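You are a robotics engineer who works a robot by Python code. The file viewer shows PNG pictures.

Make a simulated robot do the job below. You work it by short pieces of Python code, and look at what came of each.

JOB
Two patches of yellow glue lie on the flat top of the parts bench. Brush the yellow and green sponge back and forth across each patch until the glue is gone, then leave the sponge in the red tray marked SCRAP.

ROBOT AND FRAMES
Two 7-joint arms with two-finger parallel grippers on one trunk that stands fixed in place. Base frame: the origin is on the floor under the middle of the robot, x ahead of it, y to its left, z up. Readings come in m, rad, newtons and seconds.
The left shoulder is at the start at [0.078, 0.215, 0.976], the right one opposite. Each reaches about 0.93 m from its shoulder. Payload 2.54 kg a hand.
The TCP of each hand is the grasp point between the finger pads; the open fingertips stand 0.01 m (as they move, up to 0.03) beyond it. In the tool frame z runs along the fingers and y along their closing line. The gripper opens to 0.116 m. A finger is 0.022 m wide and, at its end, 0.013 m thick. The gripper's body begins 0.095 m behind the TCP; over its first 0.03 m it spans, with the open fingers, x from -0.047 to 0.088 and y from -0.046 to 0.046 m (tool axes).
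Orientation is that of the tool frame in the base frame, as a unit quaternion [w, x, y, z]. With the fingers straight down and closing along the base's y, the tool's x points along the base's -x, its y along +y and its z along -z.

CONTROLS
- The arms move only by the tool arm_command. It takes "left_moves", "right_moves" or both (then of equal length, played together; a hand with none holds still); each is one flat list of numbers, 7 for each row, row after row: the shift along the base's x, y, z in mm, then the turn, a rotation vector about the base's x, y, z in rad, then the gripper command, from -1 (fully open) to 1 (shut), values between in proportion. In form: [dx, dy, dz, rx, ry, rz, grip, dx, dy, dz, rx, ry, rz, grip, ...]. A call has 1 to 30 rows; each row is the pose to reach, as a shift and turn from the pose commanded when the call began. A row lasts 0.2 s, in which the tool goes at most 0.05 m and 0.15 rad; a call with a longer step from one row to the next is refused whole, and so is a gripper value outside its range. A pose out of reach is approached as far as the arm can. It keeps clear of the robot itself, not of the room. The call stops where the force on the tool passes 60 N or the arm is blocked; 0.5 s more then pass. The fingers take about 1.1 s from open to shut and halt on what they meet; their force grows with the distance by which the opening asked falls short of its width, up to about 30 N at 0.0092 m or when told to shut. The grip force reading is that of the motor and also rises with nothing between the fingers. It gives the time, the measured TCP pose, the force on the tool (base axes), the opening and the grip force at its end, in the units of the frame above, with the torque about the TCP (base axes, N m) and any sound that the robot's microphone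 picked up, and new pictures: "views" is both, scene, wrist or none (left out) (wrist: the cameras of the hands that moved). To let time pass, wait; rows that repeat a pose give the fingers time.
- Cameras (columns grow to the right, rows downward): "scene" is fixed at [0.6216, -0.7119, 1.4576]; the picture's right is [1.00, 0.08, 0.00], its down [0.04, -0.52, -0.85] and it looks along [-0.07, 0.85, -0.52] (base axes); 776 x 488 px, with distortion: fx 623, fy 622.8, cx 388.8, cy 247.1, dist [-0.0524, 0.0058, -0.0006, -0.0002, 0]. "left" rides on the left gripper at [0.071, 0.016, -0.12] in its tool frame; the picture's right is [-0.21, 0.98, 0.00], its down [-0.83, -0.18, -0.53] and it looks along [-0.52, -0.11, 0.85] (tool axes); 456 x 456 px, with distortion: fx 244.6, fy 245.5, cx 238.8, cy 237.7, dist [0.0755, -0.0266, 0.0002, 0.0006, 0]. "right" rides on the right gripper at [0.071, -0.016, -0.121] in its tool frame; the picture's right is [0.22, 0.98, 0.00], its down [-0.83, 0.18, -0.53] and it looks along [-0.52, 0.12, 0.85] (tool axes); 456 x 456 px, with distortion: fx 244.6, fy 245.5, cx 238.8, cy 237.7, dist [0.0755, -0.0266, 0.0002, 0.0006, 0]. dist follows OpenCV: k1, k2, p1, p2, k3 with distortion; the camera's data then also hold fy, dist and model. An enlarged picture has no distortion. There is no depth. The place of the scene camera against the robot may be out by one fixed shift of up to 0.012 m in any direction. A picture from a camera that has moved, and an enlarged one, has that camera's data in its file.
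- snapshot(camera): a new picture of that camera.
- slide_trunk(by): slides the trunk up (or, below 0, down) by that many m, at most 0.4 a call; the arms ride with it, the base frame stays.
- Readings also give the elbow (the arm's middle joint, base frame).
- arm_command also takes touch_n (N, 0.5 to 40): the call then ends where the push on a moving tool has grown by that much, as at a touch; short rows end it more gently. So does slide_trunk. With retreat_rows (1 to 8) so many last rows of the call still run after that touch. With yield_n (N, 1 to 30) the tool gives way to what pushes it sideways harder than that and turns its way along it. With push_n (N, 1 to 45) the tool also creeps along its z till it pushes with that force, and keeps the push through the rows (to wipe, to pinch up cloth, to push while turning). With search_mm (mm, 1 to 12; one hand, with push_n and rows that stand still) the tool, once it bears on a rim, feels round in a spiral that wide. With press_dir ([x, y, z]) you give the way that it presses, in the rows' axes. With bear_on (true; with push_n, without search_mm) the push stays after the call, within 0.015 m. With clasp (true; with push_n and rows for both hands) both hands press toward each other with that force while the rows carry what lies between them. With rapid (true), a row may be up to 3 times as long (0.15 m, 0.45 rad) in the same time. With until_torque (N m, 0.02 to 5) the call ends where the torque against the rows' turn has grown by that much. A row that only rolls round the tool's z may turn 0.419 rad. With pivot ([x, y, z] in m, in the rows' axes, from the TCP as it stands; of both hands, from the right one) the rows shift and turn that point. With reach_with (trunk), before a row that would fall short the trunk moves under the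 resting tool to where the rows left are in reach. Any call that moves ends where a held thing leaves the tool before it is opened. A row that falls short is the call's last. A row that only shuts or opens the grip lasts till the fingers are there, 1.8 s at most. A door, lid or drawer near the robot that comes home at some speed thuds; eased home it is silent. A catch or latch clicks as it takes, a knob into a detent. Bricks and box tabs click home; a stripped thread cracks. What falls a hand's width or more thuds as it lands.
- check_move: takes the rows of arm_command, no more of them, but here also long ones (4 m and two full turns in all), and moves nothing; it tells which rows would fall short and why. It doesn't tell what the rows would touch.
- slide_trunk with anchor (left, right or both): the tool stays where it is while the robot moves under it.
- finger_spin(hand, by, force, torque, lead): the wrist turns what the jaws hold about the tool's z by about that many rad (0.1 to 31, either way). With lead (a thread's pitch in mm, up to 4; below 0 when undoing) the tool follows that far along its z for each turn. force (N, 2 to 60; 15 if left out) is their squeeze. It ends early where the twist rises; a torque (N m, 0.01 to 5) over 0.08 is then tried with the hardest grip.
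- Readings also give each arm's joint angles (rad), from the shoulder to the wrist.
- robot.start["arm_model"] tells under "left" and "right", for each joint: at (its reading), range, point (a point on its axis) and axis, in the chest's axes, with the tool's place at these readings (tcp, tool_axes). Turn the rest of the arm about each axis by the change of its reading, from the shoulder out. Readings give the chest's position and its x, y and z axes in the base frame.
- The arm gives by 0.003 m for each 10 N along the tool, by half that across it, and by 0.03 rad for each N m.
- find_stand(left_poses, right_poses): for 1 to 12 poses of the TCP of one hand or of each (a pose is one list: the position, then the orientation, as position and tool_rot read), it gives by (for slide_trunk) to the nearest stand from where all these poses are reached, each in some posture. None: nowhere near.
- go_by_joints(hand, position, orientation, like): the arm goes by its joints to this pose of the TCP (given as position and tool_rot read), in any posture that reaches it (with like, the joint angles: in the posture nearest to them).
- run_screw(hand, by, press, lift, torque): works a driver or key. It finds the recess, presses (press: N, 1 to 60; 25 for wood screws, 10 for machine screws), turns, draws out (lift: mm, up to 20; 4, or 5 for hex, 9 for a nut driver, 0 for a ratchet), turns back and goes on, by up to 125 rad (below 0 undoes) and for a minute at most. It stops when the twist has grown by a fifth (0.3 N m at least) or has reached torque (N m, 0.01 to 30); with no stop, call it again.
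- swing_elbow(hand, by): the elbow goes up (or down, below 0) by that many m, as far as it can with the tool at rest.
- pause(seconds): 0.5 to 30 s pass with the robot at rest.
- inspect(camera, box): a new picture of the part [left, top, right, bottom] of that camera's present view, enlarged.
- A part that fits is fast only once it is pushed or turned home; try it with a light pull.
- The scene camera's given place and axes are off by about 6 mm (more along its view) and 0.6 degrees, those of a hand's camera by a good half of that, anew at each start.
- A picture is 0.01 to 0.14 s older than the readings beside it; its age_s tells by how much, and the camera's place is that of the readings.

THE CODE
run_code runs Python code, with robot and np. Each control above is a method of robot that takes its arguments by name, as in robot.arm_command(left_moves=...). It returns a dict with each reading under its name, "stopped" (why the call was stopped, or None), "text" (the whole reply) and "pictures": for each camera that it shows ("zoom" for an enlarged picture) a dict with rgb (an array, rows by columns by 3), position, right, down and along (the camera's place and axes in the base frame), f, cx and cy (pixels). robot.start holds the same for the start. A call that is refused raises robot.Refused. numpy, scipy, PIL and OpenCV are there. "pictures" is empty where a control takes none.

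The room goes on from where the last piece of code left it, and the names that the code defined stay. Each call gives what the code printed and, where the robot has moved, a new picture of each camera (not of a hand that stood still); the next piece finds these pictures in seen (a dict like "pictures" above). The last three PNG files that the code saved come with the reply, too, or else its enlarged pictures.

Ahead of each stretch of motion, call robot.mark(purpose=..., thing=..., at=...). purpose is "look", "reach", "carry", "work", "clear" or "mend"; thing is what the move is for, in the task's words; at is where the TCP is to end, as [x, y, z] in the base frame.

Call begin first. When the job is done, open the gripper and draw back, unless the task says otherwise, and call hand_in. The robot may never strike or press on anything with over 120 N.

Request:
begin()

```text
The code runs in /workdir/runs/start0.
time: 0.0
left_position: [0.4073, 0.2586, 1.1221]
left_tool_rot: [0.0, 0.0, 1.0, 0.0]
left_force: [0.5, 0.0, -0.1]
left_torque: [-0.03, -0.01, -0.02]
left_grip_width: 0.1161
left_grip_force: 0.0
left_joint angles: [-0.236, 2.381, 0.878, 1.618, 2.442, -1.909, 0.675]
left_elbow: [0.1532, 0.4454, 1.2314]
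right_position: [0.3138, -0.1114, 1.0941]
right_tool_rot: [0.0, 0.001, 1.0, 0.001]
right_force: [-0.3, 0.1, 0.1]
right_torque: [-0.01, -0.01, 0.0]
right_grip_width: 0.1162
right_grip_force: 0.1
right_joint angles: [2.285, 0.654, -1.241, 1.89, -0.707, 2.011, -1.597]
right_elbow: [0.2926, -0.4125, 1.1711]
trunk travel left (down, up): [-0.213, 0.076]
chest position: [0.0478, 0.0006, 0.9762]
chest axes: [[1.0, -0.0002, 0.0], [0.0002, 1.0, 0.0], [0.0, 0.0, 1.0]]
at 0 s; pictures: scene, right, left
```

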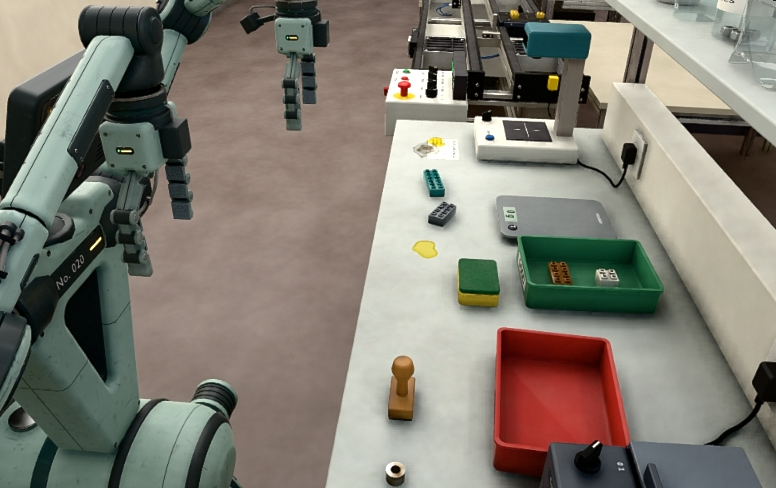

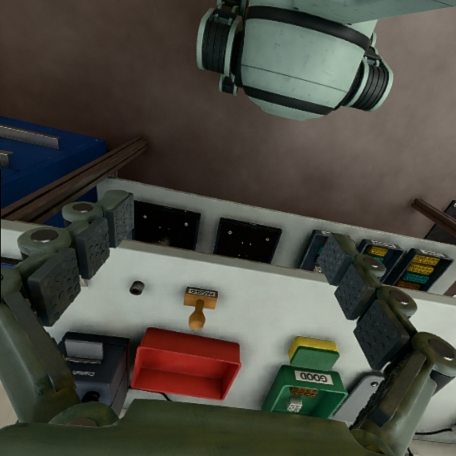

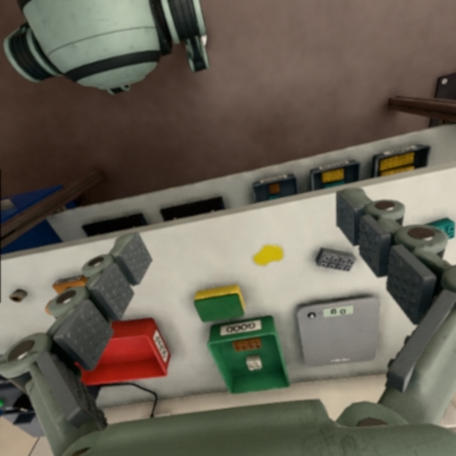

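```python
print(robot.start.keys())
print(robot.start['arm_model'])
for k,p in robot.start['pictures'].items():
    print(k,{a:(b if a!='rgb' else b.shape) for a,b in p.items()})
from PIL import Image
a=robot.inspect(camera='scene',box=[380,110,540,210]); Image.fromarray(a['pictures']['zoom']['rgb']).save('a.png')
b=robot.inspect(camera='scene',box=[390,205,550,320]); Image.fromarray(b['pictures']['zoom']['rgb']).save('b.png')
c=robot.inspect(camera='scene',box=[320,100,776,488]); Image.fromarray(c['pictures']['zoom']['rgb']).save('c.png')
print({k:(v if k!='rgb' else v.shape) for k,v in a['pictures']['zoom'].items()})
```

```text
dict_keys(['stopped', 'text', 'time', 'left_position', 'left_tool_rot', 'left_force', 'left_torque', 'left_grip_width', 'left_grip_force', 'left_joint angles', 'left_elbow', 'right_position', 'right_tool_rot', 'right_force', 'right_torque', 'right_grip_width', 'right_grip_force', 'right_joint angles', 'right_elbow', 'trunk travel left (down, up)', 'chest position', 'chest axes', 'pictures', 'arm_model'])
{'left': {'at': [-0.23579, 2.38133, 0.8772, 1.61809, 2.44119, -1.90887, 0.67509], 'range': [[-1.15192, 2.96706], [-0.40143, 2.56563], [-2.56563, 2.56563], [0.03491, 2.51327], [-2.86234, 2.86234], [-2.00713, 2.00713], [-3.00197, 3.00197]], 'point': [[0.03, 0.1506, 0.0], [0.03, 0.215, 0.0], [0.0478, 0.2874, 0.074], [0.1042, 0.445, 0.2539], [0.1884, 0.3942, 0.3045], [0.3587, 0.2579, 0.3813], [0.3587, 0.2579, 0.3263]], 'axis': [[0.0, -1.0, 0.0], [0.9723, 0.0, -0.2336], [-0.1693, -0.6891, -0.7046], [0.6448, 0.4633, -0.608], [-0.7366, 0.5892, -0.3321], [-0.6247, -0.7809, 0.0001], [-0.0003, 0.0003, 1.0]], 'slides': [False, False, False, False, False, False, False], 'tcp': [0.3587, 0.2579, 0.1463], 'tool_axes': [[-1.0, -0.0004, -0.0003], [-0.0004, 1.0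, -0.0003], [0.0003, -0.0003, -1.0]]}, 'right': {'at': [2.28429, 0.65363, -1.2418, 1.88949, -0.70703, 2.00992, -1.59715], 'range': [[-1.15192, 2.96706], [-0.40143, 2.56563], [-2.56563, 2.56563], [0.03491, 2.51327], [-2.86234, 2.86234], [-2.00713, 2.00713], [-3.00197, 3.00197]], 'point': [[0.03, -0.1506, 0.0], [0.03, -0.215, 0.0], [0.093, -0.2789, 0.0545], [0.2446, -0.4128, 0.1942], [0.26, -0.3213, 0.2544], [0.2656, -0.1123, 0.3531], [0.2657, -0.1122, 0.2981]], 'axis': [[0.0, -1.0, 0.0], [0.6544, 0.0, -0.7561], [0.6003, -0.6081, 0.5195], [-0.7679, -0.2565, 0.587], [0.0243, 0.904, 0.4269], [-0.9996, 0.0271, -0.0005], [0.0006, 0.0018, -1.0]], 'slides': [False, False, False, False, False, False, False], 'tcp': [0.2658, -0.1119, 0.1181], 'tool_axes': [[-1.0, 0.0008, -0.0006], [0.0008, 1.0, 0.0018], [0.0006, 0.0018, -1.0]]}}
scene {'position': array([ 0.6216, -0.7119,  1.4576]), 'right': array([0.9964, 0.0843, 0.    ]), 'down': array([ 0.044 , -0.5199, -0.8531]), 'along': array([-0.0719,  0.85  , -0.5218]), 'f': 623.0, 'cx': 388.8, 'cy': 247.1, 'fy': 622.8, 'dist': array([-0.0524,  0.0058, -0.0006, -0.0002,  0.    ]), 'model': 'radial', 'age_s': 0.038, 'rgb': (488, 776, 3)}
right {'position': array([ 0.2435, -0.1271,  1.2139]), 'right': array([-2.140e-01,  9.768e-01,  8.000e-04]), 'down': array([0.8245, 0.1802, 0.5364]), 'along': array([ 0.5239,  0.1154, -0.8439]), 'f': 244.6, 'cx': 238.8, 'cy': 237.7, 'fy': 245.5, 'dist': array([ 0.0755, -0.0266,  0.0002,  0.0006,  0.    ]), 'model': 'radial', 'age_s': 0.035, 'rgb': (456, 456, 3)}
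left {'position': array([0.336 , 0.2715, 1.2427]), 'right': array([ 0.2133,  0.9769, -0.0013]), 'down': array([ 0.8257, -0.1797,  0.5347]), 'along': array([ 0.5221, -0.1151, -0.8451]), 'f': 244.6, 'cx': 238.8, 'cy': 237.7, 'fy': 245.5, 'dist': array([ 0.0755, -0.0266,  0.0002,  0.0006,  0.    ]), 'model': 'radial', 'age_s': 0.02, 'rgb': (456, 456, 3)}
{'position': array([ 0.6216, -0.7119,  1.4576]), 'right': array([0.9964, 0.0843, 0.    ]), 'down': array([ 0.044 , -0.5199, -0.8531]), 'along': array([-0.0719,  0.85  , -0.5218]), 'f': 3006.2, 'cx': 42.2, 'cy': 665.7, 'age_s': 0.038, 'rgb': (487, 776, 3)}
at 0 s; pictures: a.png, b.png, c.png
```

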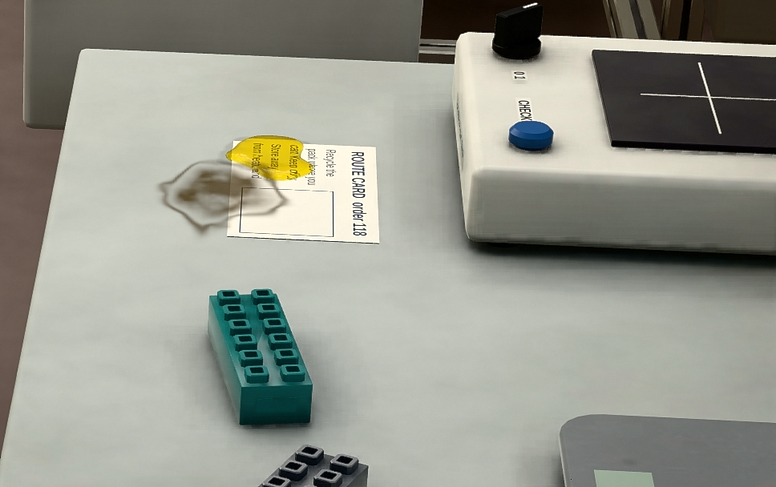

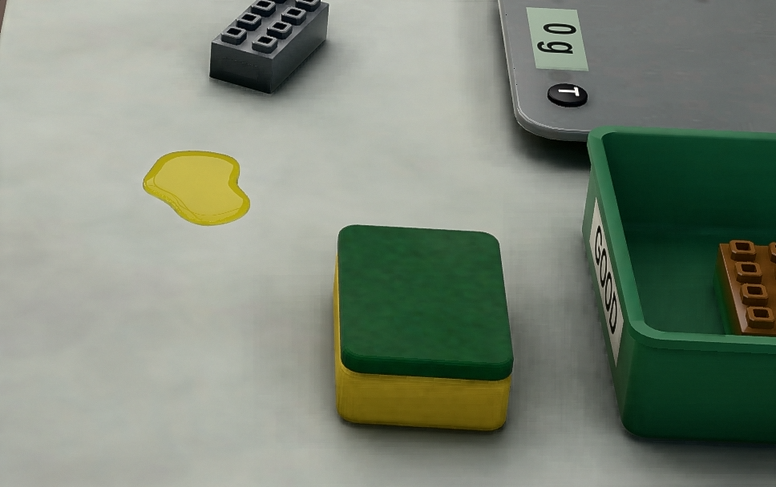

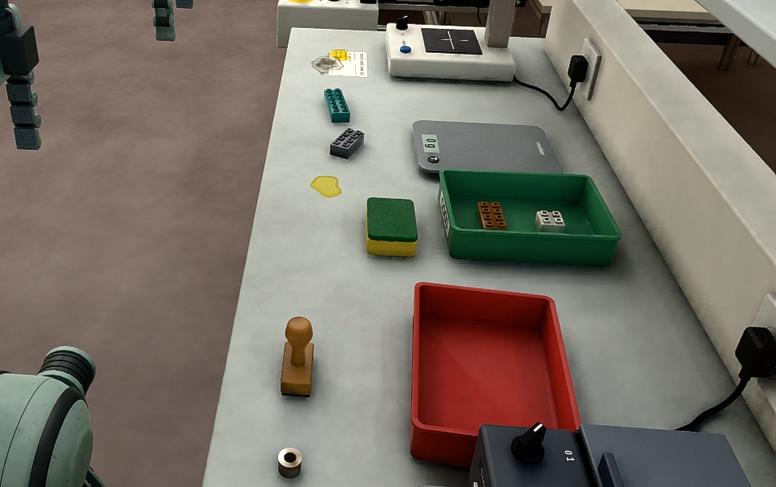

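```python
Z={}
def zoom(name,cam,box):
    r=robot.inspect(camera=cam,box=box); p=r['pictures']['zoom']; Z[name]=p
    Image.fromarray(p['rgb']).save(name+'.png'); return p
Z['a']=a['pictures']['zoom'];Z['b']=b['pictures']['zoom'];Z['c']=c['pictures']['zoom']
zoom('d','scene',[400,125,480,175])
zoom('e','left',[170,225,310,365])
zoom('f','right',[250,310,370,430])
```

```text
at 0 s; pictures: d.png, e.png, f.png
```

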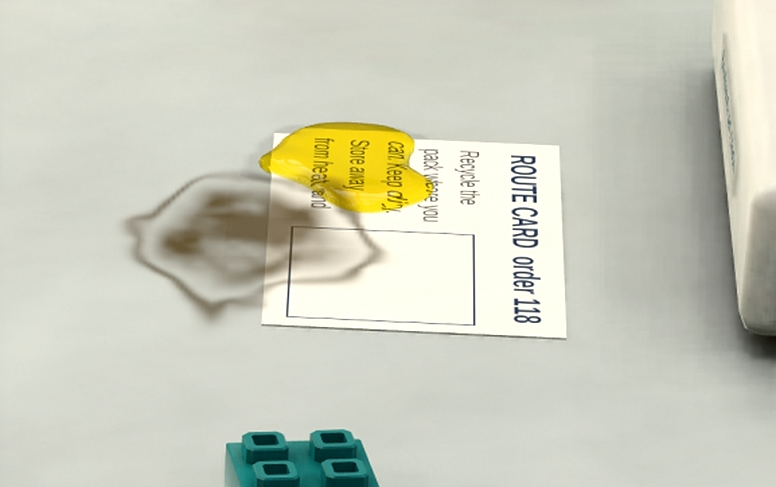

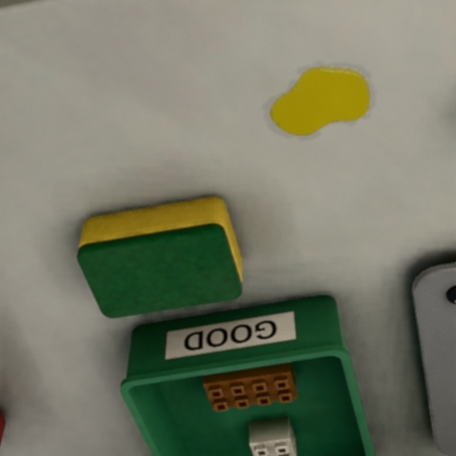

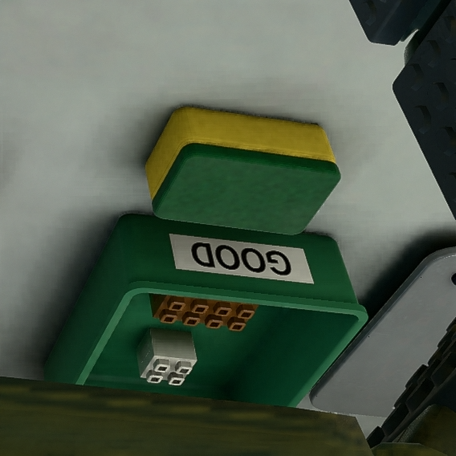

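```python
import cv2
def ray(p,u,v):
    if 'dist' in p and p.get('dist') is not None:
        K=np.array([[p['f'],0,p['cx']],[0,p.get('fy',p['f']),p['cy']],[0,0,1.]])
        x,y=cv2.undistortPoints(np.array([[[u,v]]],float),K,np.array(p['dist'],float))[0,0]
    else:
        x,y=(u-p['cx'])/p['f'],(v-p['cy'])/p['f']
    d=x*np.array(p['right'])+y*np.array(p['down'])+np.array(p['along'])
    return np.array(p['position']),d/np.linalg.norm(d)
def tri(*obs):
    A=np.zeros((3,3));B=np.zeros(3);rs=[]
    for p,u,v in obs:
        o,d=ray(p,u,v);M=np.eye(3)-np.outer(d,d);A+=M;B+=M@o;rs.append((o,M))
    X=np.linalg.solve(A,B)
    return X.round(4),[round(float(np.linalg.norm(M@(X-o))),4) for o,M in rs]
def onz(p,u,v,z):
    o,d=ray(p,u,v);return (o+d*(z-o[2])/d[2]).round(4)
def proj(p,X):
    X=np.array(X,float)-p['position'];c=np.array([X@p['right'],X@p['down'],X@p['along']])
    if p.get('dist') is not None:
        K=np.array([[p['f'],0,p['cx']],[0,p.get('fy',p['f']),p['cy']],[0,0,1.]])
        return cv2.projectPoints(c[None],np.zeros(3),np.zeros(3),K,np.array(p['dist'],float))[0][0,0]
    return np.array([p['cx']+p['f']*c[0]/c[2],p['cy']+p['f']*c[1]/c[2]])
S=[((341,358),(77,250),(183,146)),((339,223),(221,224),(344,168)),((498,231),(243,296),(300,236)),((516,367),(104,319),(148,217))]
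for s,l,r in S:
    print(tri((Z['b'],*s),(Z['e'],*l),(Z['f'],*r)), tri((Z['e'],*l),(Z['f'],*r)))
print('patch1',tri((Z['b'],197,187),(Z['e'],321,101)))
zoom('g','left',[70,290,200,420])
zoom('h','left',[290,190,456,356])
zoom('i','right',[100,260,270,430])
```

```text
(array([0.6729, 0.0979, 0.8935]), [0.0098, 0.0078, 0.0062]) (array([0.6865, 0.0998, 0.8876]), [0.0015, 0.0015])
(array([0.6713, 0.1903, 0.8945]), [0.0082, 0.0057, 0.0058]) (array([0.6814, 0.1935, 0.8907]), [0.002, 0.002])
(array([0.7347, 0.1904, 0.896 ]), [0.0093, 0.0059, 0.0068]) (array([0.7457, 0.1938, 0.8932]), [0.0028, 0.0028])
(array([0.7363, 0.0971, 0.8956]), [0.0098, 0.0067, 0.0065]) (array([0.7484, 0.0992, 0.8924]), [0.0022, 0.0022])
patch1 (array([0.6117, 0.2642, 0.8633]), [0.0077, 0.0077])
at 0 s; pictures: g.png, h.png, i.png
```

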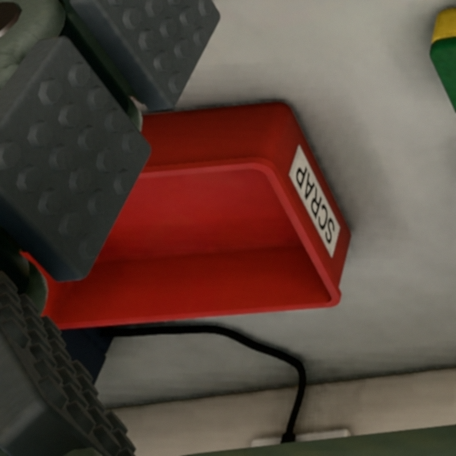

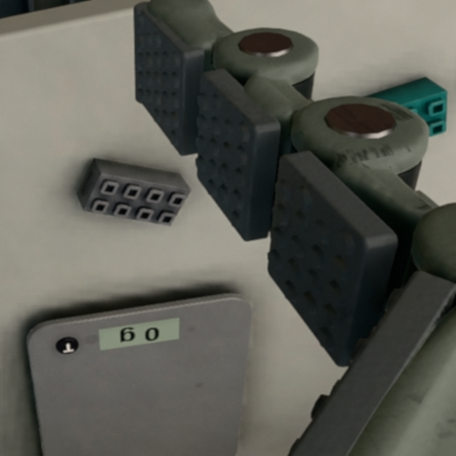

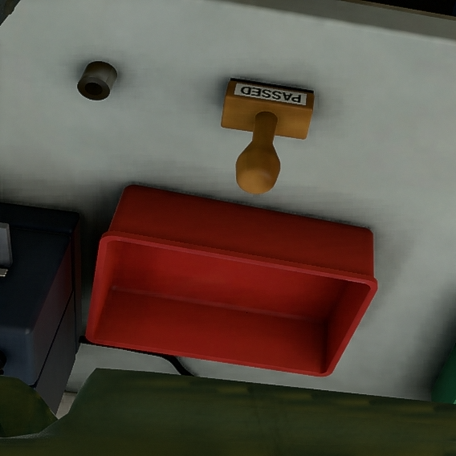

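```python
zt=0.858
sc=robot.start['pictures']['scene'];L0=robot.start['pictures']['left'];R0=robot.start['pictures']['right']
for s,l,r in S:
    print(onz(Z['b'],*s,0.892),onz(Z['e'],*l,0.892),onz(Z['f'],*r,0.892))
print('sponge bottom',onz(Z['b'],338,423,zt),onz(Z['b'],505,432,zt),onz(Z['e'],84,217,zt),onz(Z['e'],222,195,zt),onz(Z['f'],174,106,zt),onz(Z['f'],324,124,zt))
print('patch1',[onz(Z['b'],*q,zt) for q in [(197,187),(143,184),(250,205),(200,151),(210,225)]],[onz(Z['e'],*q,zt) for q in [(321,101),(271,115),(370,97),(320,68),(300,135)]])
print('patch2',[onz(Z['d'],*q,zt) for q in [(345,165),(259,163),(425,187),(350,122),(370,213)]])
print('card',[onz(Z['d'],*q,zt) for q in [(274,133),(559,146),(567,338),(262,324)]])
print('teal',[onz(Z['a'],*q,zt) for q in [(240,424),(311,422),(209,330)]])
print('grey',[onz(Z['b'],*q,zt) for q in [(210,77),(271,93),(327,39)]],[onz(Z['h'],*q,zt) for q in [(95,158),(180,174)]])
print('checker',[onz(Z['a'],*q,zt) for q in [(467,246),(776,258),(455,120)]])
print('bench corner',[onz(Z['a'],*q,zt) for q in [(80,48),(0,470),(450,63)]],onz(sc,328,487,zt))
print('green tray',[onz(Z['b'],*q,zt) for q in [(625,435)]],tri((Z['e'],122,385),(Z['f'],126,285)),tri((Z['e'],348,347),(Z['f'],368,308)),onz(Z['e'],133,326,zt),onz(Z['e'],335,294,zt))
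print('red',tri((Z['g'],272,160),(Z['i'],378,279)),tri((Z['g'],342,304),(Z['i'],331,377)))
for z in (0.91,0.92):
  print([onz(Z['i'],*q,z) for q in [(378,279),(331,377),(85,343),(102,233)]],[onz(sc,*q,z) for q in [(498,327),(610,338),(494,445)]])
print('scale',[onz(Z['h'],*q,zt+.015) for q in [(27,325),(250,292)]])
```

```text
[0.6642 0.0914 0.892 ] [0.6801 0.1028 0.892 ] [0.683  0.0972 0.892 ]
[0.6645 0.1851 0.892 ] [0.6774 0.1945 0.892 ] [0.683  0.1932 0.892 ]
[0.7277 0.1845 0.892 ] [0.7429 0.1946 0.892 ] [0.7527 0.1966 0.892 ]
[0.7285 0.0911 0.892 ] [0.7455 0.1003 0.892 ] [0.753  0.1002 0.892 ]
sponge bottom [0.6652 0.0969 0.858 ] [0.7279 0.0965 0.858 ] [0.6852 0.1004 0.858 ] [0.6854 0.1932 0.858 ] [0.6937 0.1026 0.858 ] [0.6908 0.1964 0.858 ]
patch1 [array([0.6059, 0.2631, 0.858 ]), array([0.5824, 0.2636, 0.858 ]), array([0.6292, 0.2503, 0.858 ]), array([0.6062, 0.2938, 0.858 ]), array([0.6125, 0.2328, 0.858 ])] [array([0.6247, 0.2668, 0.858 ]), array([0.6286, 0.2359, 0.858 ]), array([0.6279, 0.2956, 0.858 ]), array([0.6011, 0.2698, 0.858 ]), array([0.6475, 0.2504, 0.858 ])]
patch2 [array([0.6147, 0.7884, 0.858 ]), array([0.592 , 0.7879, 0.858 ]), array([0.6359, 0.7749, 0.858 ]), array([0.6154, 0.8192, 0.858 ]), array([0.6218, 0.756 , 0.858 ])]
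card [array([0.5953, 0.8095, 0.858 ]), array([0.6711, 0.8066, 0.858 ]), array([0.6718, 0.6793, 0.858 ]), array([0.5962, 0.6816, 0.858 ])]
teal [array([0.6085, 0.4753, 0.858 ]), array([0.6397, 0.4799, 0.858 ]), array([0.5913, 0.5712, 0.858 ])]
grey [array([0.6086, 0.3615, 0.858 ]), array([0.6371, 0.3488, 0.858 ]), array([0.6632, 0.4035, 0.858 ])] [array([0.6271, 0.3669, 0.858 ]), array([0.6532, 0.4237, 0.858 ])]
checker [array([0.715 , 0.6795, 0.858 ]), array([0.8657, 0.6776, 0.858 ]), array([0.7146, 0.8502, 0.858 ])]
bench corner [array([0.5032, 0.9456, 0.858 ]), array([0.5075, 0.4232, 0.858 ]), array([0.7147, 0.9388, 0.858 ])] [ 0.5142 -0.2625  0.858 ]
green tray [array([0.7729, 0.0984, 0.858 ])] (array([0.7979, 0.0989, 0.9071]), [0.0016, 0.0016]) (array([0.792 , 0.2543, 0.9064]), [0.002, 0.002]) [0.7971 0.1022 0.858 ] [0.7941 0.2511 0.858 ]
red (array([ 0.7389, -0.0123,  0.907 ]), [0.0009, 0.0009]) (array([ 0.8855, -0.0227,  0.9136]), [0.0016, 0.0016])
[array([ 0.7358, -0.0134,  0.91  ]), array([ 0.897 , -0.0212,  0.91  ]), array([ 0.8839, -0.2406,  0.91  ]), array([ 0.7216, -0.2266,  0.91  ])] [array([ 0.716 , -0.0201,  0.91  ]), array([ 0.868 , -0.0322,  0.91  ]), array([ 0.6985, -0.2311,  0.91  ])]
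[array([ 0.7196, -0.0171,  0.92  ]), array([ 0.8755, -0.0247,  0.92  ]), array([ 0.8629, -0.2369,  0.92  ]), array([ 0.7058, -0.2233,  0.92  ])] [array([ 0.7143, -0.0327,  0.92  ]), array([ 0.8635, -0.0446,  0.92  ]), array([ 0.6971, -0.2399,  0.92  ])]
scale [array([0.7643, 0.3054, 0.873 ]), array([0.7639, 0.4718, 0.873 ])]
at 0 s; pictures: none, as the robot has not moved
```

```python
from scipy.spatial.transform import Rotation as Ro, Slerp
Rdown=Ro.from_quat([0,1,0,0])
def ori(tilt,yaw): return Ro.from_euler('z',yaw,degrees=True)*Ro.from_euler('y',-tilt,degrees=True)*Rdown
def wq(R): x,y,z,w=R.as_quat(); return [float(w),float(x),float(y),float(z)]
def fq(q): return Ro.from_quat([q[1],q[2],q[3],q[0]])
print(ori(40,0).as_matrix().round(2))
for t in (25,30,35,40,45):
    P=[[0.714,0.147,0.886]+wq(ori(t,0)),[0.565,0.266,0.886]+wq(ori(t,0)),[0.685,0.266,0.886]+wq(ori(t,0)),[0.602,0.845,0.886]+wq(ori(t,45)),[0.662,0.738,0.886]+wq(ori(t,45)),[0.635,0.79,0.94]+wq(ori(t,45)),[0.80,-0.11,0.89]+wq(ori(t,-20)),[0.80,-0.11,0.97]+wq(ori(t,-20))]
    print(t,robot.find_stand(left_poses=P)['text'])
p0=np.array(robot.start['left_position']);R0q=fq(robot.start['left_tool_rot'])
for t in (35,40,45):
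    W=[([0.714,0.147,0.886],0),([0.565,0.266,0.886],0),([0.685,0.266,0.886],0),([0.6,0.55,0.97],25),([0.635,0.79,0.94],45),([0.602,0.845,0.886],45),([0.632,0.85,0.886],45),([0.662,0.738,0.886],45),([0.65,0.3,0.99],0),([0.80,-0.11,0.97],-20),([0.80,-0.11,0.89],-20)]
    rows=[]
    for p,y in W: rows+=list((np.array(p)-p0)*1000)+list((ori(t,y)*R0q.inv()).as_rotvec())+[-1]
    print(t,robot.check_move(left_moves=[float(v) for v in rows])['text'])
```

```text
[[-0.77  0.    0.64]
 [ 0.    1.    0.  ]
 [-0.64  0.   -0.77]]
25 by: None
30 by: None
35 by: None
40 by: None
45 by: None
35 left hand would fall short: row 7, 8, 10, 11 (row 7: joint 1, 5 at its end (1 is at the shoulder); short by 0.033 m and 0.0 rad; another posture of the arm reaches the last pose; with reach_with the robot looks for a place from which the rows are in reach)
40 left hand would fall short: row 7, 10, 11 (row 7: joint 1 at its end (1 is at the shoulder); short by 0.016 m and 0.0 rad; another posture of the arm reaches the last pose; with reach_with the robot looks for a place from which the rows are in reach)
45 left hand would fall short: row 10, 11 (row 10: joint 1, 2 at its end (1 is at the shoulder); short by 0.219 m and 0.175 rad; another posture of the arm reaches the last pose; with reach_with the robot looks for a place from which the rows are in reach)
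at 0 s; pictures: scene
```

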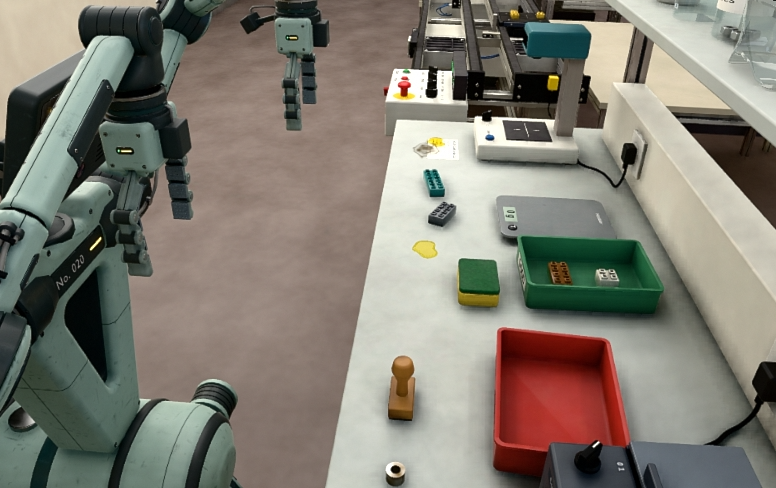

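```python
from scipy.optimize import least_squares
AM=robot.start['arm_model']; chest=np.array(robot.start['chest position'])
def fk(q,side='left',ch=None):
    m=AM[side];ch=chest if ch is None else ch
    R=np.eye(3);t=np.zeros(3);pts=[]
    for i in range(7):
        p=np.array(m['point'][i]);ax=np.array(m['axis'][i]);ax=ax/np.linalg.norm(ax)
        pts.append(R@p+t+ch)
        Ri=Ro.from_rotvec(ax*(q[i]-m['at'][i])).as_matrix()
        t=t+R@(p-Ri@p);R=R@Ri
    return R@np.array(m['tcp'])+t+ch, R@np.array(m['tool_axes']).T, np.array(pts)
rng=np.array(AM['left']['range'])
q0=np.array(AM['left']['at'])
for e in (0.035,0.2,0.4,0.6,0.8,1.0):
    q=q0.copy();q[3]=e;_,_,pts=fk(q);print(e,np.linalg.norm(pts[5]-pts[1]))
def ik(p,R,qi,side='left',w=0.003,ch=None):
    Rm=R.as_matrix()
    def f(q):
        a,b,_=fk(q,side,ch);return np.r_[a-p,0.3*Ro.from_matrix(b@Rm.T).as_rotvec(),w*(q-qi)]
    s=least_squares(f,np.clip(qi,rng[:,0]+.031,rng[:,1]-.031),bounds=(rng[:,0]+.03,rng[:,1]-.03))
    return s.x,np.linalg.norm(s.fun[:6])
rs=np.random.RandomState(0)
for name,p,y in [('sp',[0.714,0.147,0.886],0),('p2',[0.632,0.79,0.886],45),('tray',[0.80,-0.11,0.89],-20)]:
    print(name)
    for k in range(14):
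        q,e=ik(np.array(p),ori(40,y),rs.uniform(rng[:,0],rng[:,1]),w=0.0005)
        if e<0.002: print(q.round(2),fk(q)[2][3].round(2))
    for t in (35,40,45,50): print(t,robot.find_stand(left_poses=[p+wq(ori(t,y))])['text'])
```

```text
0.035 0.6905612229902649
0.2 0.6905188098905339
0.4 0.6841737585545976
0.6 0.6709941428490549
0.8 0.651111738328084
1.0 0.6247253521262913
sp
[ 1.54  0.65 -1.28  1.65 -2.15  1.44 -2.19] [0.37 0.41 0.97]
[ 0.95 -0.35  0.15  1.65  2.75  1.84  2.97] [0.36 0.1  0.8 ]
[ 1.84  0.67 -1.69  1.65 -1.96  1.23 -2.07] [0.36 0.42 1.05]
[ 1.1   0.35 -0.59  1.65  0.52 -1.79  0.59] [0.38 0.33 0.84]
[ 0.95 -0.37  0.17  1.65 -0.41 -1.83 -0.19] [0.36 0.09 0.8 ]
[-1.05  2.54  1.1   1.65 -1.79  1.02 -2.  ] [0.34 0.4  1.12]
[ 0.94 -0.34  0.13  1.65 -0.37 -1.84 -0.15] [0.36 0.1  0.8 ]
[ 1.07  0.31 -0.53  1.65 -2.69  1.81 -2.6 ] [0.38 0.31 0.83]
[ 1.11  0.36 -0.6   1.65  0.53 -1.78  0.6 ] [0.38 0.33 0.84]
[ 1.02  0.21 -0.41  1.65 -2.82  1.86 -2.71] [0.38 0.28 0.81]
35 by: 0.0
40 by: 0.0
45 by: 0.0
50 by: 0.0
p2
[1.38 0.56 0.78 0.78 2.58 1.34 2.87] [0.36 0.41 0.93]
[1.74 0.41 1.51 0.78 1.76 1.04 2.65] [0.39 0.37 1.03]
[ 1.31  1.08 -0.61  0.78  0.73 -1.29  0.28] [0.25 0.52 0.95]
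[-1.11  1.99  1.07  0.78  1.47 -1.    0.44] [0.22 0.53 1.04]
[-0.9   2.08  0.56  0.78  1.8  -0.87  0.43] [0.23 0.52 1.07]
[ 2.23  1.08 -2.54  0.78 -1.38  0.88 -2.7 ] [0.23 0.52 1.07]
[-1.12  1.98  1.09  0.78  1.46 -1.    0.44] [0.22 0.53 1.04]
[ 1.21  0.84  0.1   0.78  0.17 -1.4   0.05] [0.3  0.48 0.91]
[ 1.36  0.57  0.74  0.78 -0.52 -1.35 -0.25] [0.36 0.42 0.93]
[-0.92  2.53 -0.63  0.78 -2.83 -0.63 -0.16] [0.31 0.43 1.13]
[2.09 0.51 2.21 0.78 0.84 0.71 2.77] [0.34 0.4  1.11]
[ 1.78  1.18 -1.59  0.78  1.23 -1.1   0.42] [0.23 0.53 1.01]
35 by: None
40 by: 0.0
45 by: 0.0
50 by: 0.0
tray
[ 1.85 -0.05 -1.86  0.82 -1.54  0.95 -2.54] [0.41 0.18 1.07]
[ 1.58 -0.06 -1.21  0.82  0.99 -1.22  0.51] [0.43 0.18 0.99]
[ 1.36 -0.23 -0.59  0.82 -2.75  1.4  -2.85] [0.41 0.12 0.92]
[ 1.98 -0.11 -2.18  0.82 -1.18  0.81 -2.58] [0.4  0.16 1.1 ]
[ 1.58 -0.06 -1.21  0.82  0.99 -1.22  0.51] [0.43 0.18 0.99]
[ 1.98 -0.11 -2.18  0.82  1.96 -0.8   0.56] [0.4  0.16 1.1 ]
[ 2.1  -0.22 -2.54  0.82  2.45 -0.67  0.42] [0.38 0.13 1.13]
[ 1.37 -0.21 -0.64  0.82 -2.7   1.39 -2.83] [0.41 0.13 0.93]
35 by: None
40 by: 0.0
45 by: 0.0
50 by: 0.0
at 0 s; pictures: scene
```

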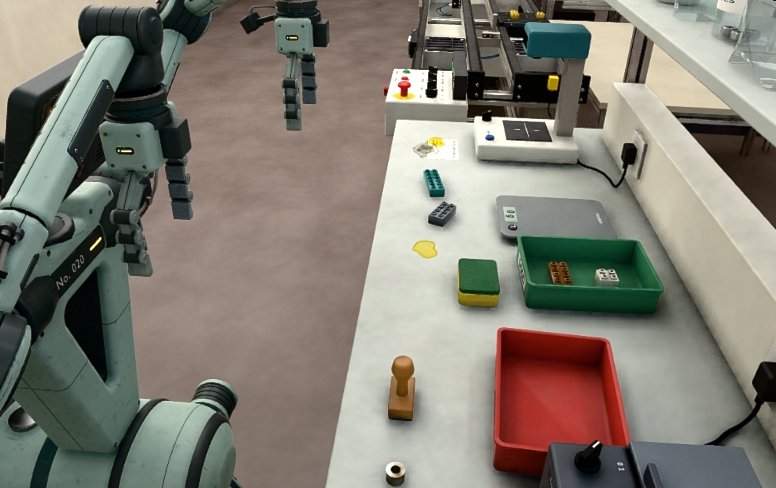

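```python
TILT=42
pre=np.array([0.645,0.147,0.985])
qi=np.array([1.54,0.65,-1.28,1.65,1.0,-1.44,0.95])
for q3 in (-1.2,-1.5,-1.8,-2.1,-2.4):
    qi2=qi.copy();qi2[2]=q3;qi2[0]=1.54-(q3+1.28)*0.75;qi2[4]=1.0-(q3+1.28)*0.5
    q,e=ik(pre,ori(TILT,0),qi2,w=0.001)
    print(q.round(2),round(e,4),'elbow',fk(q)[2][3].round(2))
    for s in np.linspace(0,1,7)[1:-1]:
        p,R,pts=fk(q0+(q-q0)*s)
        d=(pre-p0)/np.linalg.norm(pre-p0);v=p-p0
        print('    ',p.round(2),'dev',round(np.linalg.norm(v-(v@d)*d),2),'z',R[:,2].round(2),'elb',pts[3].round(2))
```

```text
[ 1.65  0.68 -1.13  1.82  1.09 -1.68  1.  ] 0.0 elbow [0.36 0.42 1.01]
     [0.4 0.4 1.1] dev 0.14 z [ 0.18 -0.06 -0.98] elb [0.08 0.51 1.16]
     [0.41 0.49 1.03] dev 0.25 z [ 0.27 -0.13 -0.95] elb [0.06 0.55 1.07]
     [0.46 0.49 0.94] dev 0.29 z [ 0.31 -0.19 -0.93] elb [0.1  0.57 0.98]
     [0.54 0.41 0.9 ] dev 0.26 z [ 0.35 -0.19 -0.92] elb [0.19 0.54 0.93]
     [0.61 0.29 0.92] dev 0.15 z [ 0.46 -0.12 -0.88] elb [0.29 0.5  0.94]
[ 1.84  0.73 -1.37  1.82  1.21 -1.54  1.06] 0.0 elbow [0.34 0.43 1.05]
     [0.4 0.4 1.1] dev 0.14 z [ 0.19 -0.07 -0.98] elb [0.07 0.51 1.16]
     [0.41 0.49 1.03] dev 0.24 z [ 0.3  -0.16 -0.94] elb [0.05 0.55 1.07]
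     [0.47 0.48 0.95] dev 0.28 z [ 0.34 -0.24 -0.91] elb [0.1  0.57 0.98]
     [0.55 0.39 0.91] dev 0.24 z [ 0.37 -0.24 -0.89] elb [0.19 0.55 0.95]
     [0.61 0.27 0.93] dev 0.13 z [ 0.47 -0.15 -0.87] elb [0.28 0.5  0.97]
[ 2.04  0.74 -1.64  1.82  1.32 -1.39  1.11] 0.0 elbow [0.32 0.44 1.1 ]
     [0.4  0.41 1.1 ] dev 0.14 z [ 0.21 -0.09 -0.97] elb [0.07 0.51 1.16]
     [0.42 0.48 1.03] dev 0.24 z [ 0.32 -0.2  -0.92] elb [0.05 0.55 1.07]
     [0.48 0.46 0.95] dev 0.27 z [ 0.37 -0.3  -0.88] elb [0.1  0.57 0.98]
     [0.56 0.37 0.92] dev 0.21 z [ 0.39 -0.31 -0.87] elb [0.19 0.55 0.96]
     [0.62 0.24 0.94] dev 0.1 z [ 0.48 -0.2  -0.85] elb [0.28 0.5  1.  ]
[ 2.24  0.71 -1.89  1.82  1.43 -1.24  1.14] 0.0 elbow [0.3  0.43 1.14]
     [0.4  0.41 1.1 ] dev 0.14 z [ 0.22 -0.12 -0.97] elb [0.06 0.51 1.16]
     [0.42 0.48 1.02] dev 0.24 z [ 0.35 -0.26 -0.9 ] elb [0.05 0.55 1.06]
     [0.49 0.44 0.95] dev 0.26 z [ 0.39 -0.37 -0.84] elb [0.1  0.57 0.98]
     [0.57 0.33 0.92] dev 0.18 z [ 0.4  -0.38 -0.83] elb [0.2  0.54 0.97]
     [0.62 0.21 0.94] dev 0.08 z [ 0.48 -0.25 -0.84] elb [0.28 0.5  1.03]
[ 2.42  0.65 -2.12  1.82  1.54 -1.08  1.16] 0.0 elbow [0.28 0.41 1.19]
     [0.4  0.41 1.1 ] dev 0.14 z [ 0.24 -0.16 -0.96] elb [0.06 0.52 1.16]
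     [0.43 0.47 1.01] dev 0.24 z [ 0.38 -0.32 -0.87] elb [0.05 0.56 1.05]
     [0.51 0.42 0.94] dev 0.24 z [ 0.4  -0.45 -0.79] elb [0.11 0.56 0.98]
     [0.58 0.29 0.93] dev 0.14 z [ 0.39 -0.46 -0.79] elb [0.21 0.54 0.98]
     [0.62 0.17 0.95] dev 0.05 z [ 0.47 -0.3  -0.83] elb [0.28 0.49 1.06]
at 0 s; pictures: none, as the robot has not moved
```

```python
pre=np.array([0.65,0.147,0.995])
robot.mark(purpose='reach',thing='yellow and green sponge',at=[0.714,0.147,0.886])
try:
    r=robot.go_by_joints(hand='left',position=pre.tolist(),orientation=wq(ori(TILT,0)),like=[2.24,0.71,-1.89,1.82,1.43,-1.24,1.14])
    print(r['text'])
except robot.Refused as e: print('refused',e)
```

```text
time: 5.5
left_position: [0.6502, 0.1466, 0.9953]
left_tool_rot: [0.358, -0.001, 0.934, 0.0]
left_force: [0.7, -1.0, 0.3]
left_torque: [0.0, 0.0, 0.02]
left_grip_width: 0.1161
left_grip_force: 0.1
left_joint angles: [2.19, 0.716, -1.81, 1.794, 1.414, -1.285, 1.112]
left_elbow: [0.3065, 0.431, 1.1333]
right_position: [0.3137, -0.1114, 1.0943]
right_tool_rot: [0.001, 0.0, 1.0, 0.001]
right_force: [0.6, -0.8, 0.6]
right_torque: [0.04, -0.02, 0.0]
right_grip_width: 0.1162
right_grip_force: 0.0
right_joint angles: [2.285, 0.654, -1.244, 1.892, -0.707, 2.007, -1.597]
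right_elbow: [0.2914, -0.4138, 1.1705]
trunk travel left (down, up): [-0.213, 0.076]
chest position: [0.0476, 0.0009, 0.9773]
chest axes: [[1.0, 0.0, 0.0002], [0.0, 1.0, 0.0], [-0.0002, 0.0, 1.0]]
at 6 s; pictures: scene, left
```

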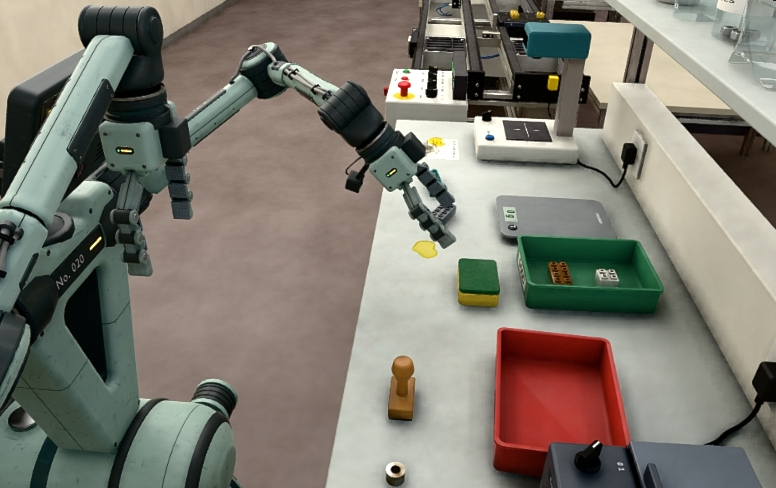

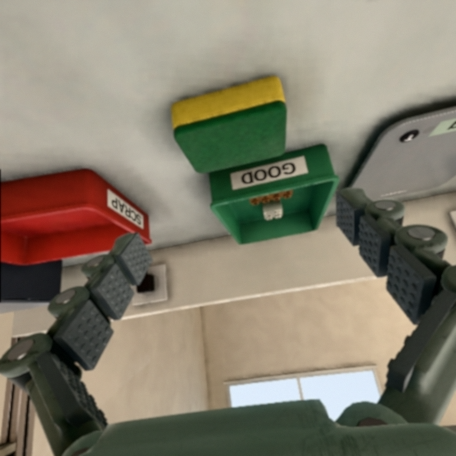

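```python
L1=seen['left'];S1=seen['scene']
zoom('j','left',[155,55,305,205])
zoom('k','scene',[320,120,520,320])
p1=np.array(r['left_position']);R1=fq(r['left_tool_rot'])
W=[([0.714,0.147,0.886],0),([0.565,0.266,0.886],0),([0.685,0.266,0.886],0),([0.6,0.55,0.97],25),([0.635,0.79,0.94],45),([0.602,0.845,0.886],45),([0.632,0.85,0.886],45),([0.662,0.738,0.886],45),([0.65,0.3,0.99],0),([0.80,-0.11,0.97],-20),([0.80,-0.11,0.89],-20),([0.79,-0.10,0.89],-10)]
rows=[]
for p,y in W: rows+=list((np.array(p)-p1)*1000)+list((ori(TILT,y)*R1.inv()).as_rotvec())+[-1]
print(robot.check_move(left_moves=[float(v) for v in rows])['text'])
zoom('l','left',[0,140,170,310])
```

```text
every row is in reach
at 6 s; pictures: scene, j.png, k.png, l.png
```

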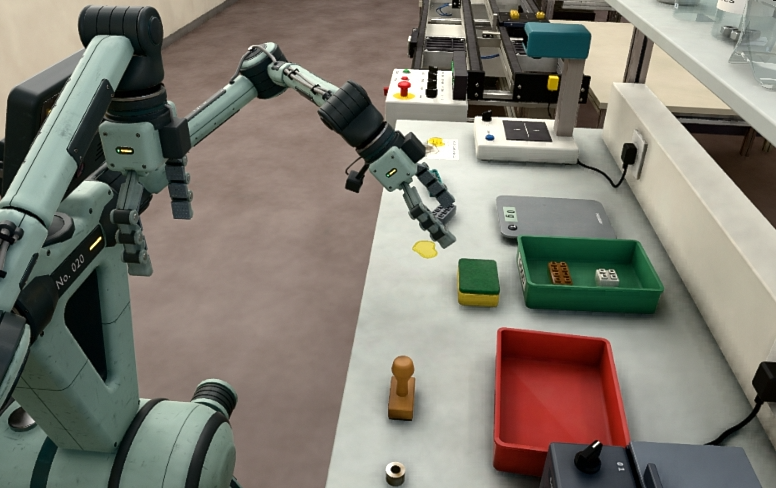

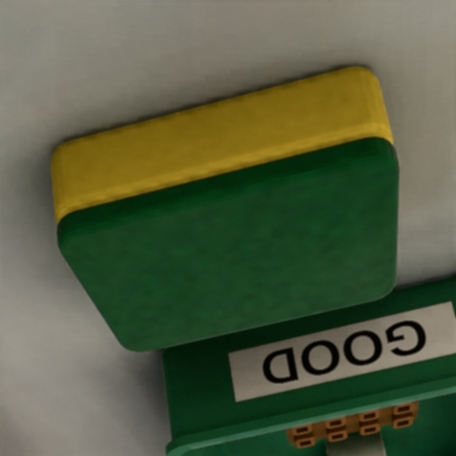

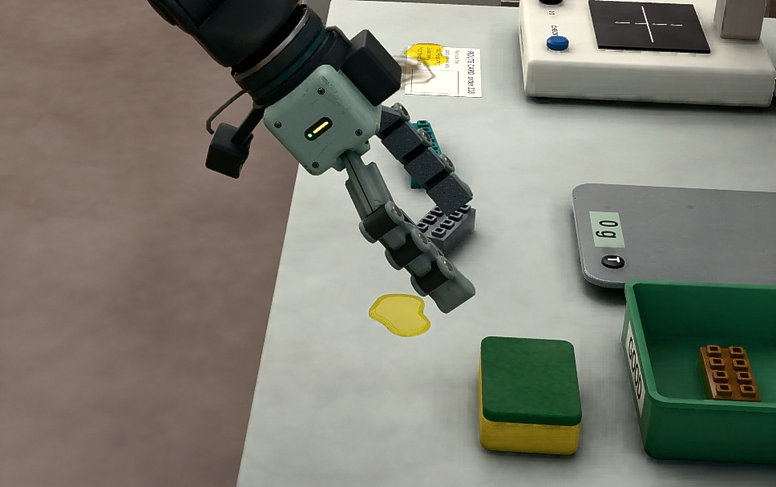

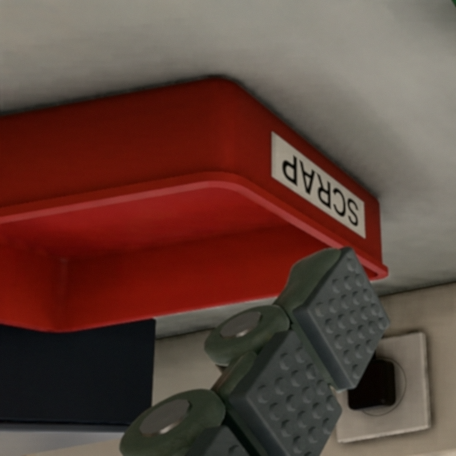

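```python
J=[(55,238),(399,150),(395,295),(127,355)]
for (s,l,rr),j in zip(S,J):
    print(tri((Z['e'],*l),(Z['f'],*rr),(Z['j'],*j)),tri((Z['e'],*l),(Z['j'],*j)),onz(Z['j'],*j,0.892),onz(Z['j'],*j,0.895))
print(tri((Z['e'],84,217),(Z['f'],174,106),(Z['j'],50,145)),tri((Z['e'],222,195),(Z['f'],324,124),(Z['j'],375,62)))
for z in (0.858,0.862): print(onz(Z['j'],50,145,z),onz(Z['j'],375,62,z))
from PIL import ImageDraw
def overlay(p,pts,name,scale=1):
    im=Image.fromarray(p['rgb']).resize((p['rgb'].shape[1]*scale,p['rgb'].shape[0]*scale));d=ImageDraw.Draw(im)
    for X in pts:
        u,v=(proj(p,X)+.5)*scale-.5;d.ellipse([u-2,v-2,u+2,v+2],fill=(255,0,255))
    im.save(name)
tips=[p1+R1.apply([x,y,0.01]) for x in(-.011,.011) for y in (-.058,.058)]
overlay(L1,tips,'o1.png',2);overlay(Z['k'],tips+[L1['position']],'o2.png')
```

```text
(array([0.686 , 0.0993, 0.8884]), [0.002, 0.0011, 0.0011]) (array([0.6815, 0.1012, 0.8919]), [0.0015, 0.0015]) [0.6829 0.0997 0.892 ] [0.6794 0.101  0.895 ]
(array([0.6816, 0.1937, 0.8909]), [0.0023, 0.0018, 0.0006]) (array([0.6793, 0.194 , 0.8919]), [0.0013, 0.0013]) [0.6811 0.1939 0.892 ] [0.6778 0.1932 0.895 ]
(array([0.7457, 0.1939, 0.8928]), [0.0025, 0.0031, 0.0007]) (array([0.7434, 0.1942, 0.8926]), [0.0009, 0.0009]) [0.7458 0.194  0.892 ] [0.741  0.1934 0.895 ]
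(array([0.748 , 0.099 , 0.8921]), [0.0019, 0.0026, 0.001]) (array([0.7464, 0.0994, 0.8916]), [0.0007, 0.0007]) [0.7464 0.0989 0.892 ] [0.7417 0.1002 0.895 ]
(array([0.6852, 0.1001, 0.8604]), [0.0019, 0.0034, 0.0017]) (array([0.6844, 0.1934, 0.8606]), [0.001, 0.0021, 0.0011])
[0.6852 0.0997 0.858 ] [0.6853 0.194  0.858 ]
[0.6814 0.101  0.862 ] [0.6816 0.1933 0.862 ]
at 6 s; pictures: o1.png, o2.png
```

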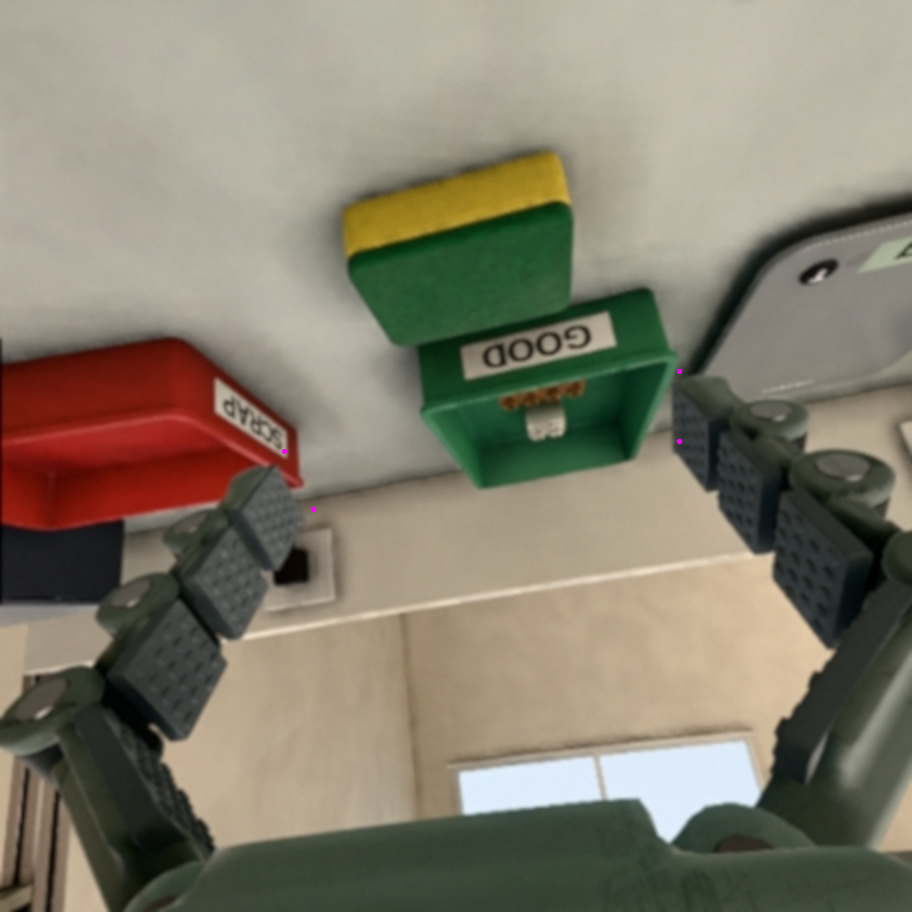

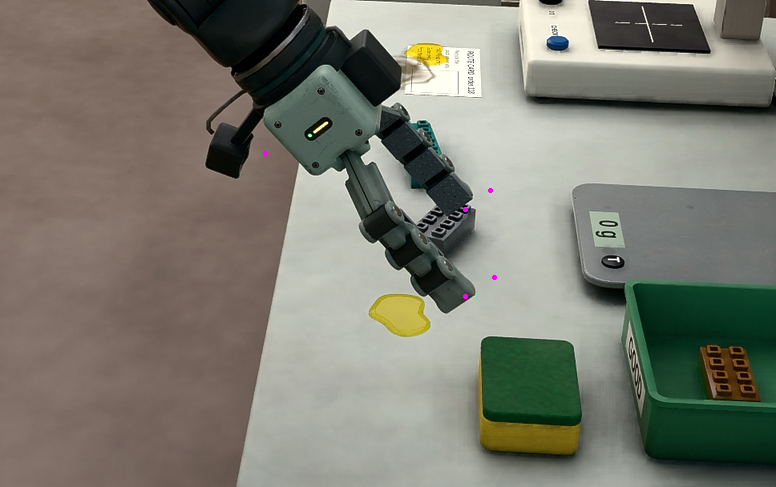

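```python
zt=0.860
cmd={'p':pre.copy(),'R':ori(TILT,0)}
def mkrows(poses):
    rows=[]
    for p,R,g in poses:
        rows+=list((np.array(p)-cmd['p'])*1000)+list((R*cmd['R'].inv()).as_rotvec())+[g]
    return [float(v) for v in rows]
def show(r):
    print('stopped',r['stopped'])
    print('\n'.join(l for l in r['text'].split('\n') if not l.startswith(('right_','chest axes','trunk'))))
def play(poses,**kw):
    r=robot.arm_command(left_moves=mkrows(poses),**kw)
    cmd['p']=np.array(poses[-1][0],float);cmd['R']=poses[-1][1]
    if r['stopped'] or 'push_n' in kw or 'touch_n' in kw: cmd['p']=np.array(r['left_position'])
    show(r);return r
def ease(n): return [0.5-0.5*np.cos(np.pi*(i+1)/n) for i in range(n)]
G=1-2*0.080/0.116
gp=np.array([0.711,0.1467,0.885])
poses=[(pre+(gp-pre)*s,ori(TILT,0),-1) for s in ease(7)]+[(gp,ori(TILT,0),G)]
r=play(poses)
zoom('k','scene',[380,200,560,320])
```

```text
stopped None
time: 8.2
left_position: [0.7104, 0.147, 0.887]
left_tool_rot: [0.358, 0.0, 0.934, -0.001]
left_force: [0.2, 1.1, 3.8]
left_torque: [0.06, -0.03, -0.02]
left_grip_width: 0.0817
left_grip_force: 5.8
left_joint angles: [1.984, 0.663, -1.892, 1.695, 1.222, -1.103, 1.159]
left_elbow: [0.3432, 0.4169, 1.0858]
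left joints allow a turn about the tool's z of: [4.189, -1.92]
chest position: [0.0483, 0.0002, 0.9759]
at 8 s; pictures: scene, left, k.png
```

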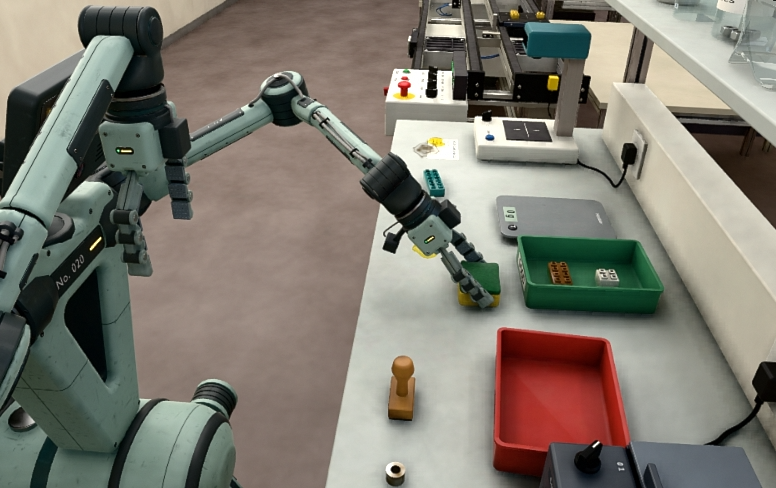

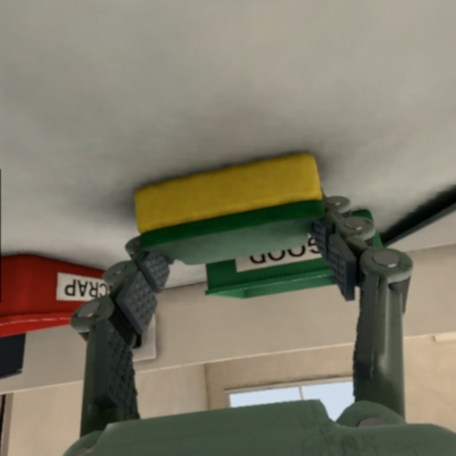

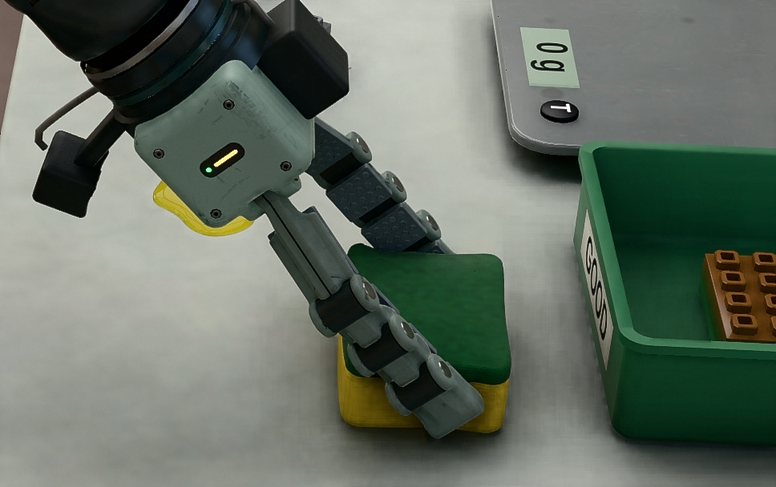

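```python
L2=seen['left']
zoom('m','scene',[445,265,515,315])
zoom('n','left',[280,140,400,260])
zoom('o','left',[90,170,210,290])
```

```text
at 8 s; pictures: m.png, n.png, o.png
```

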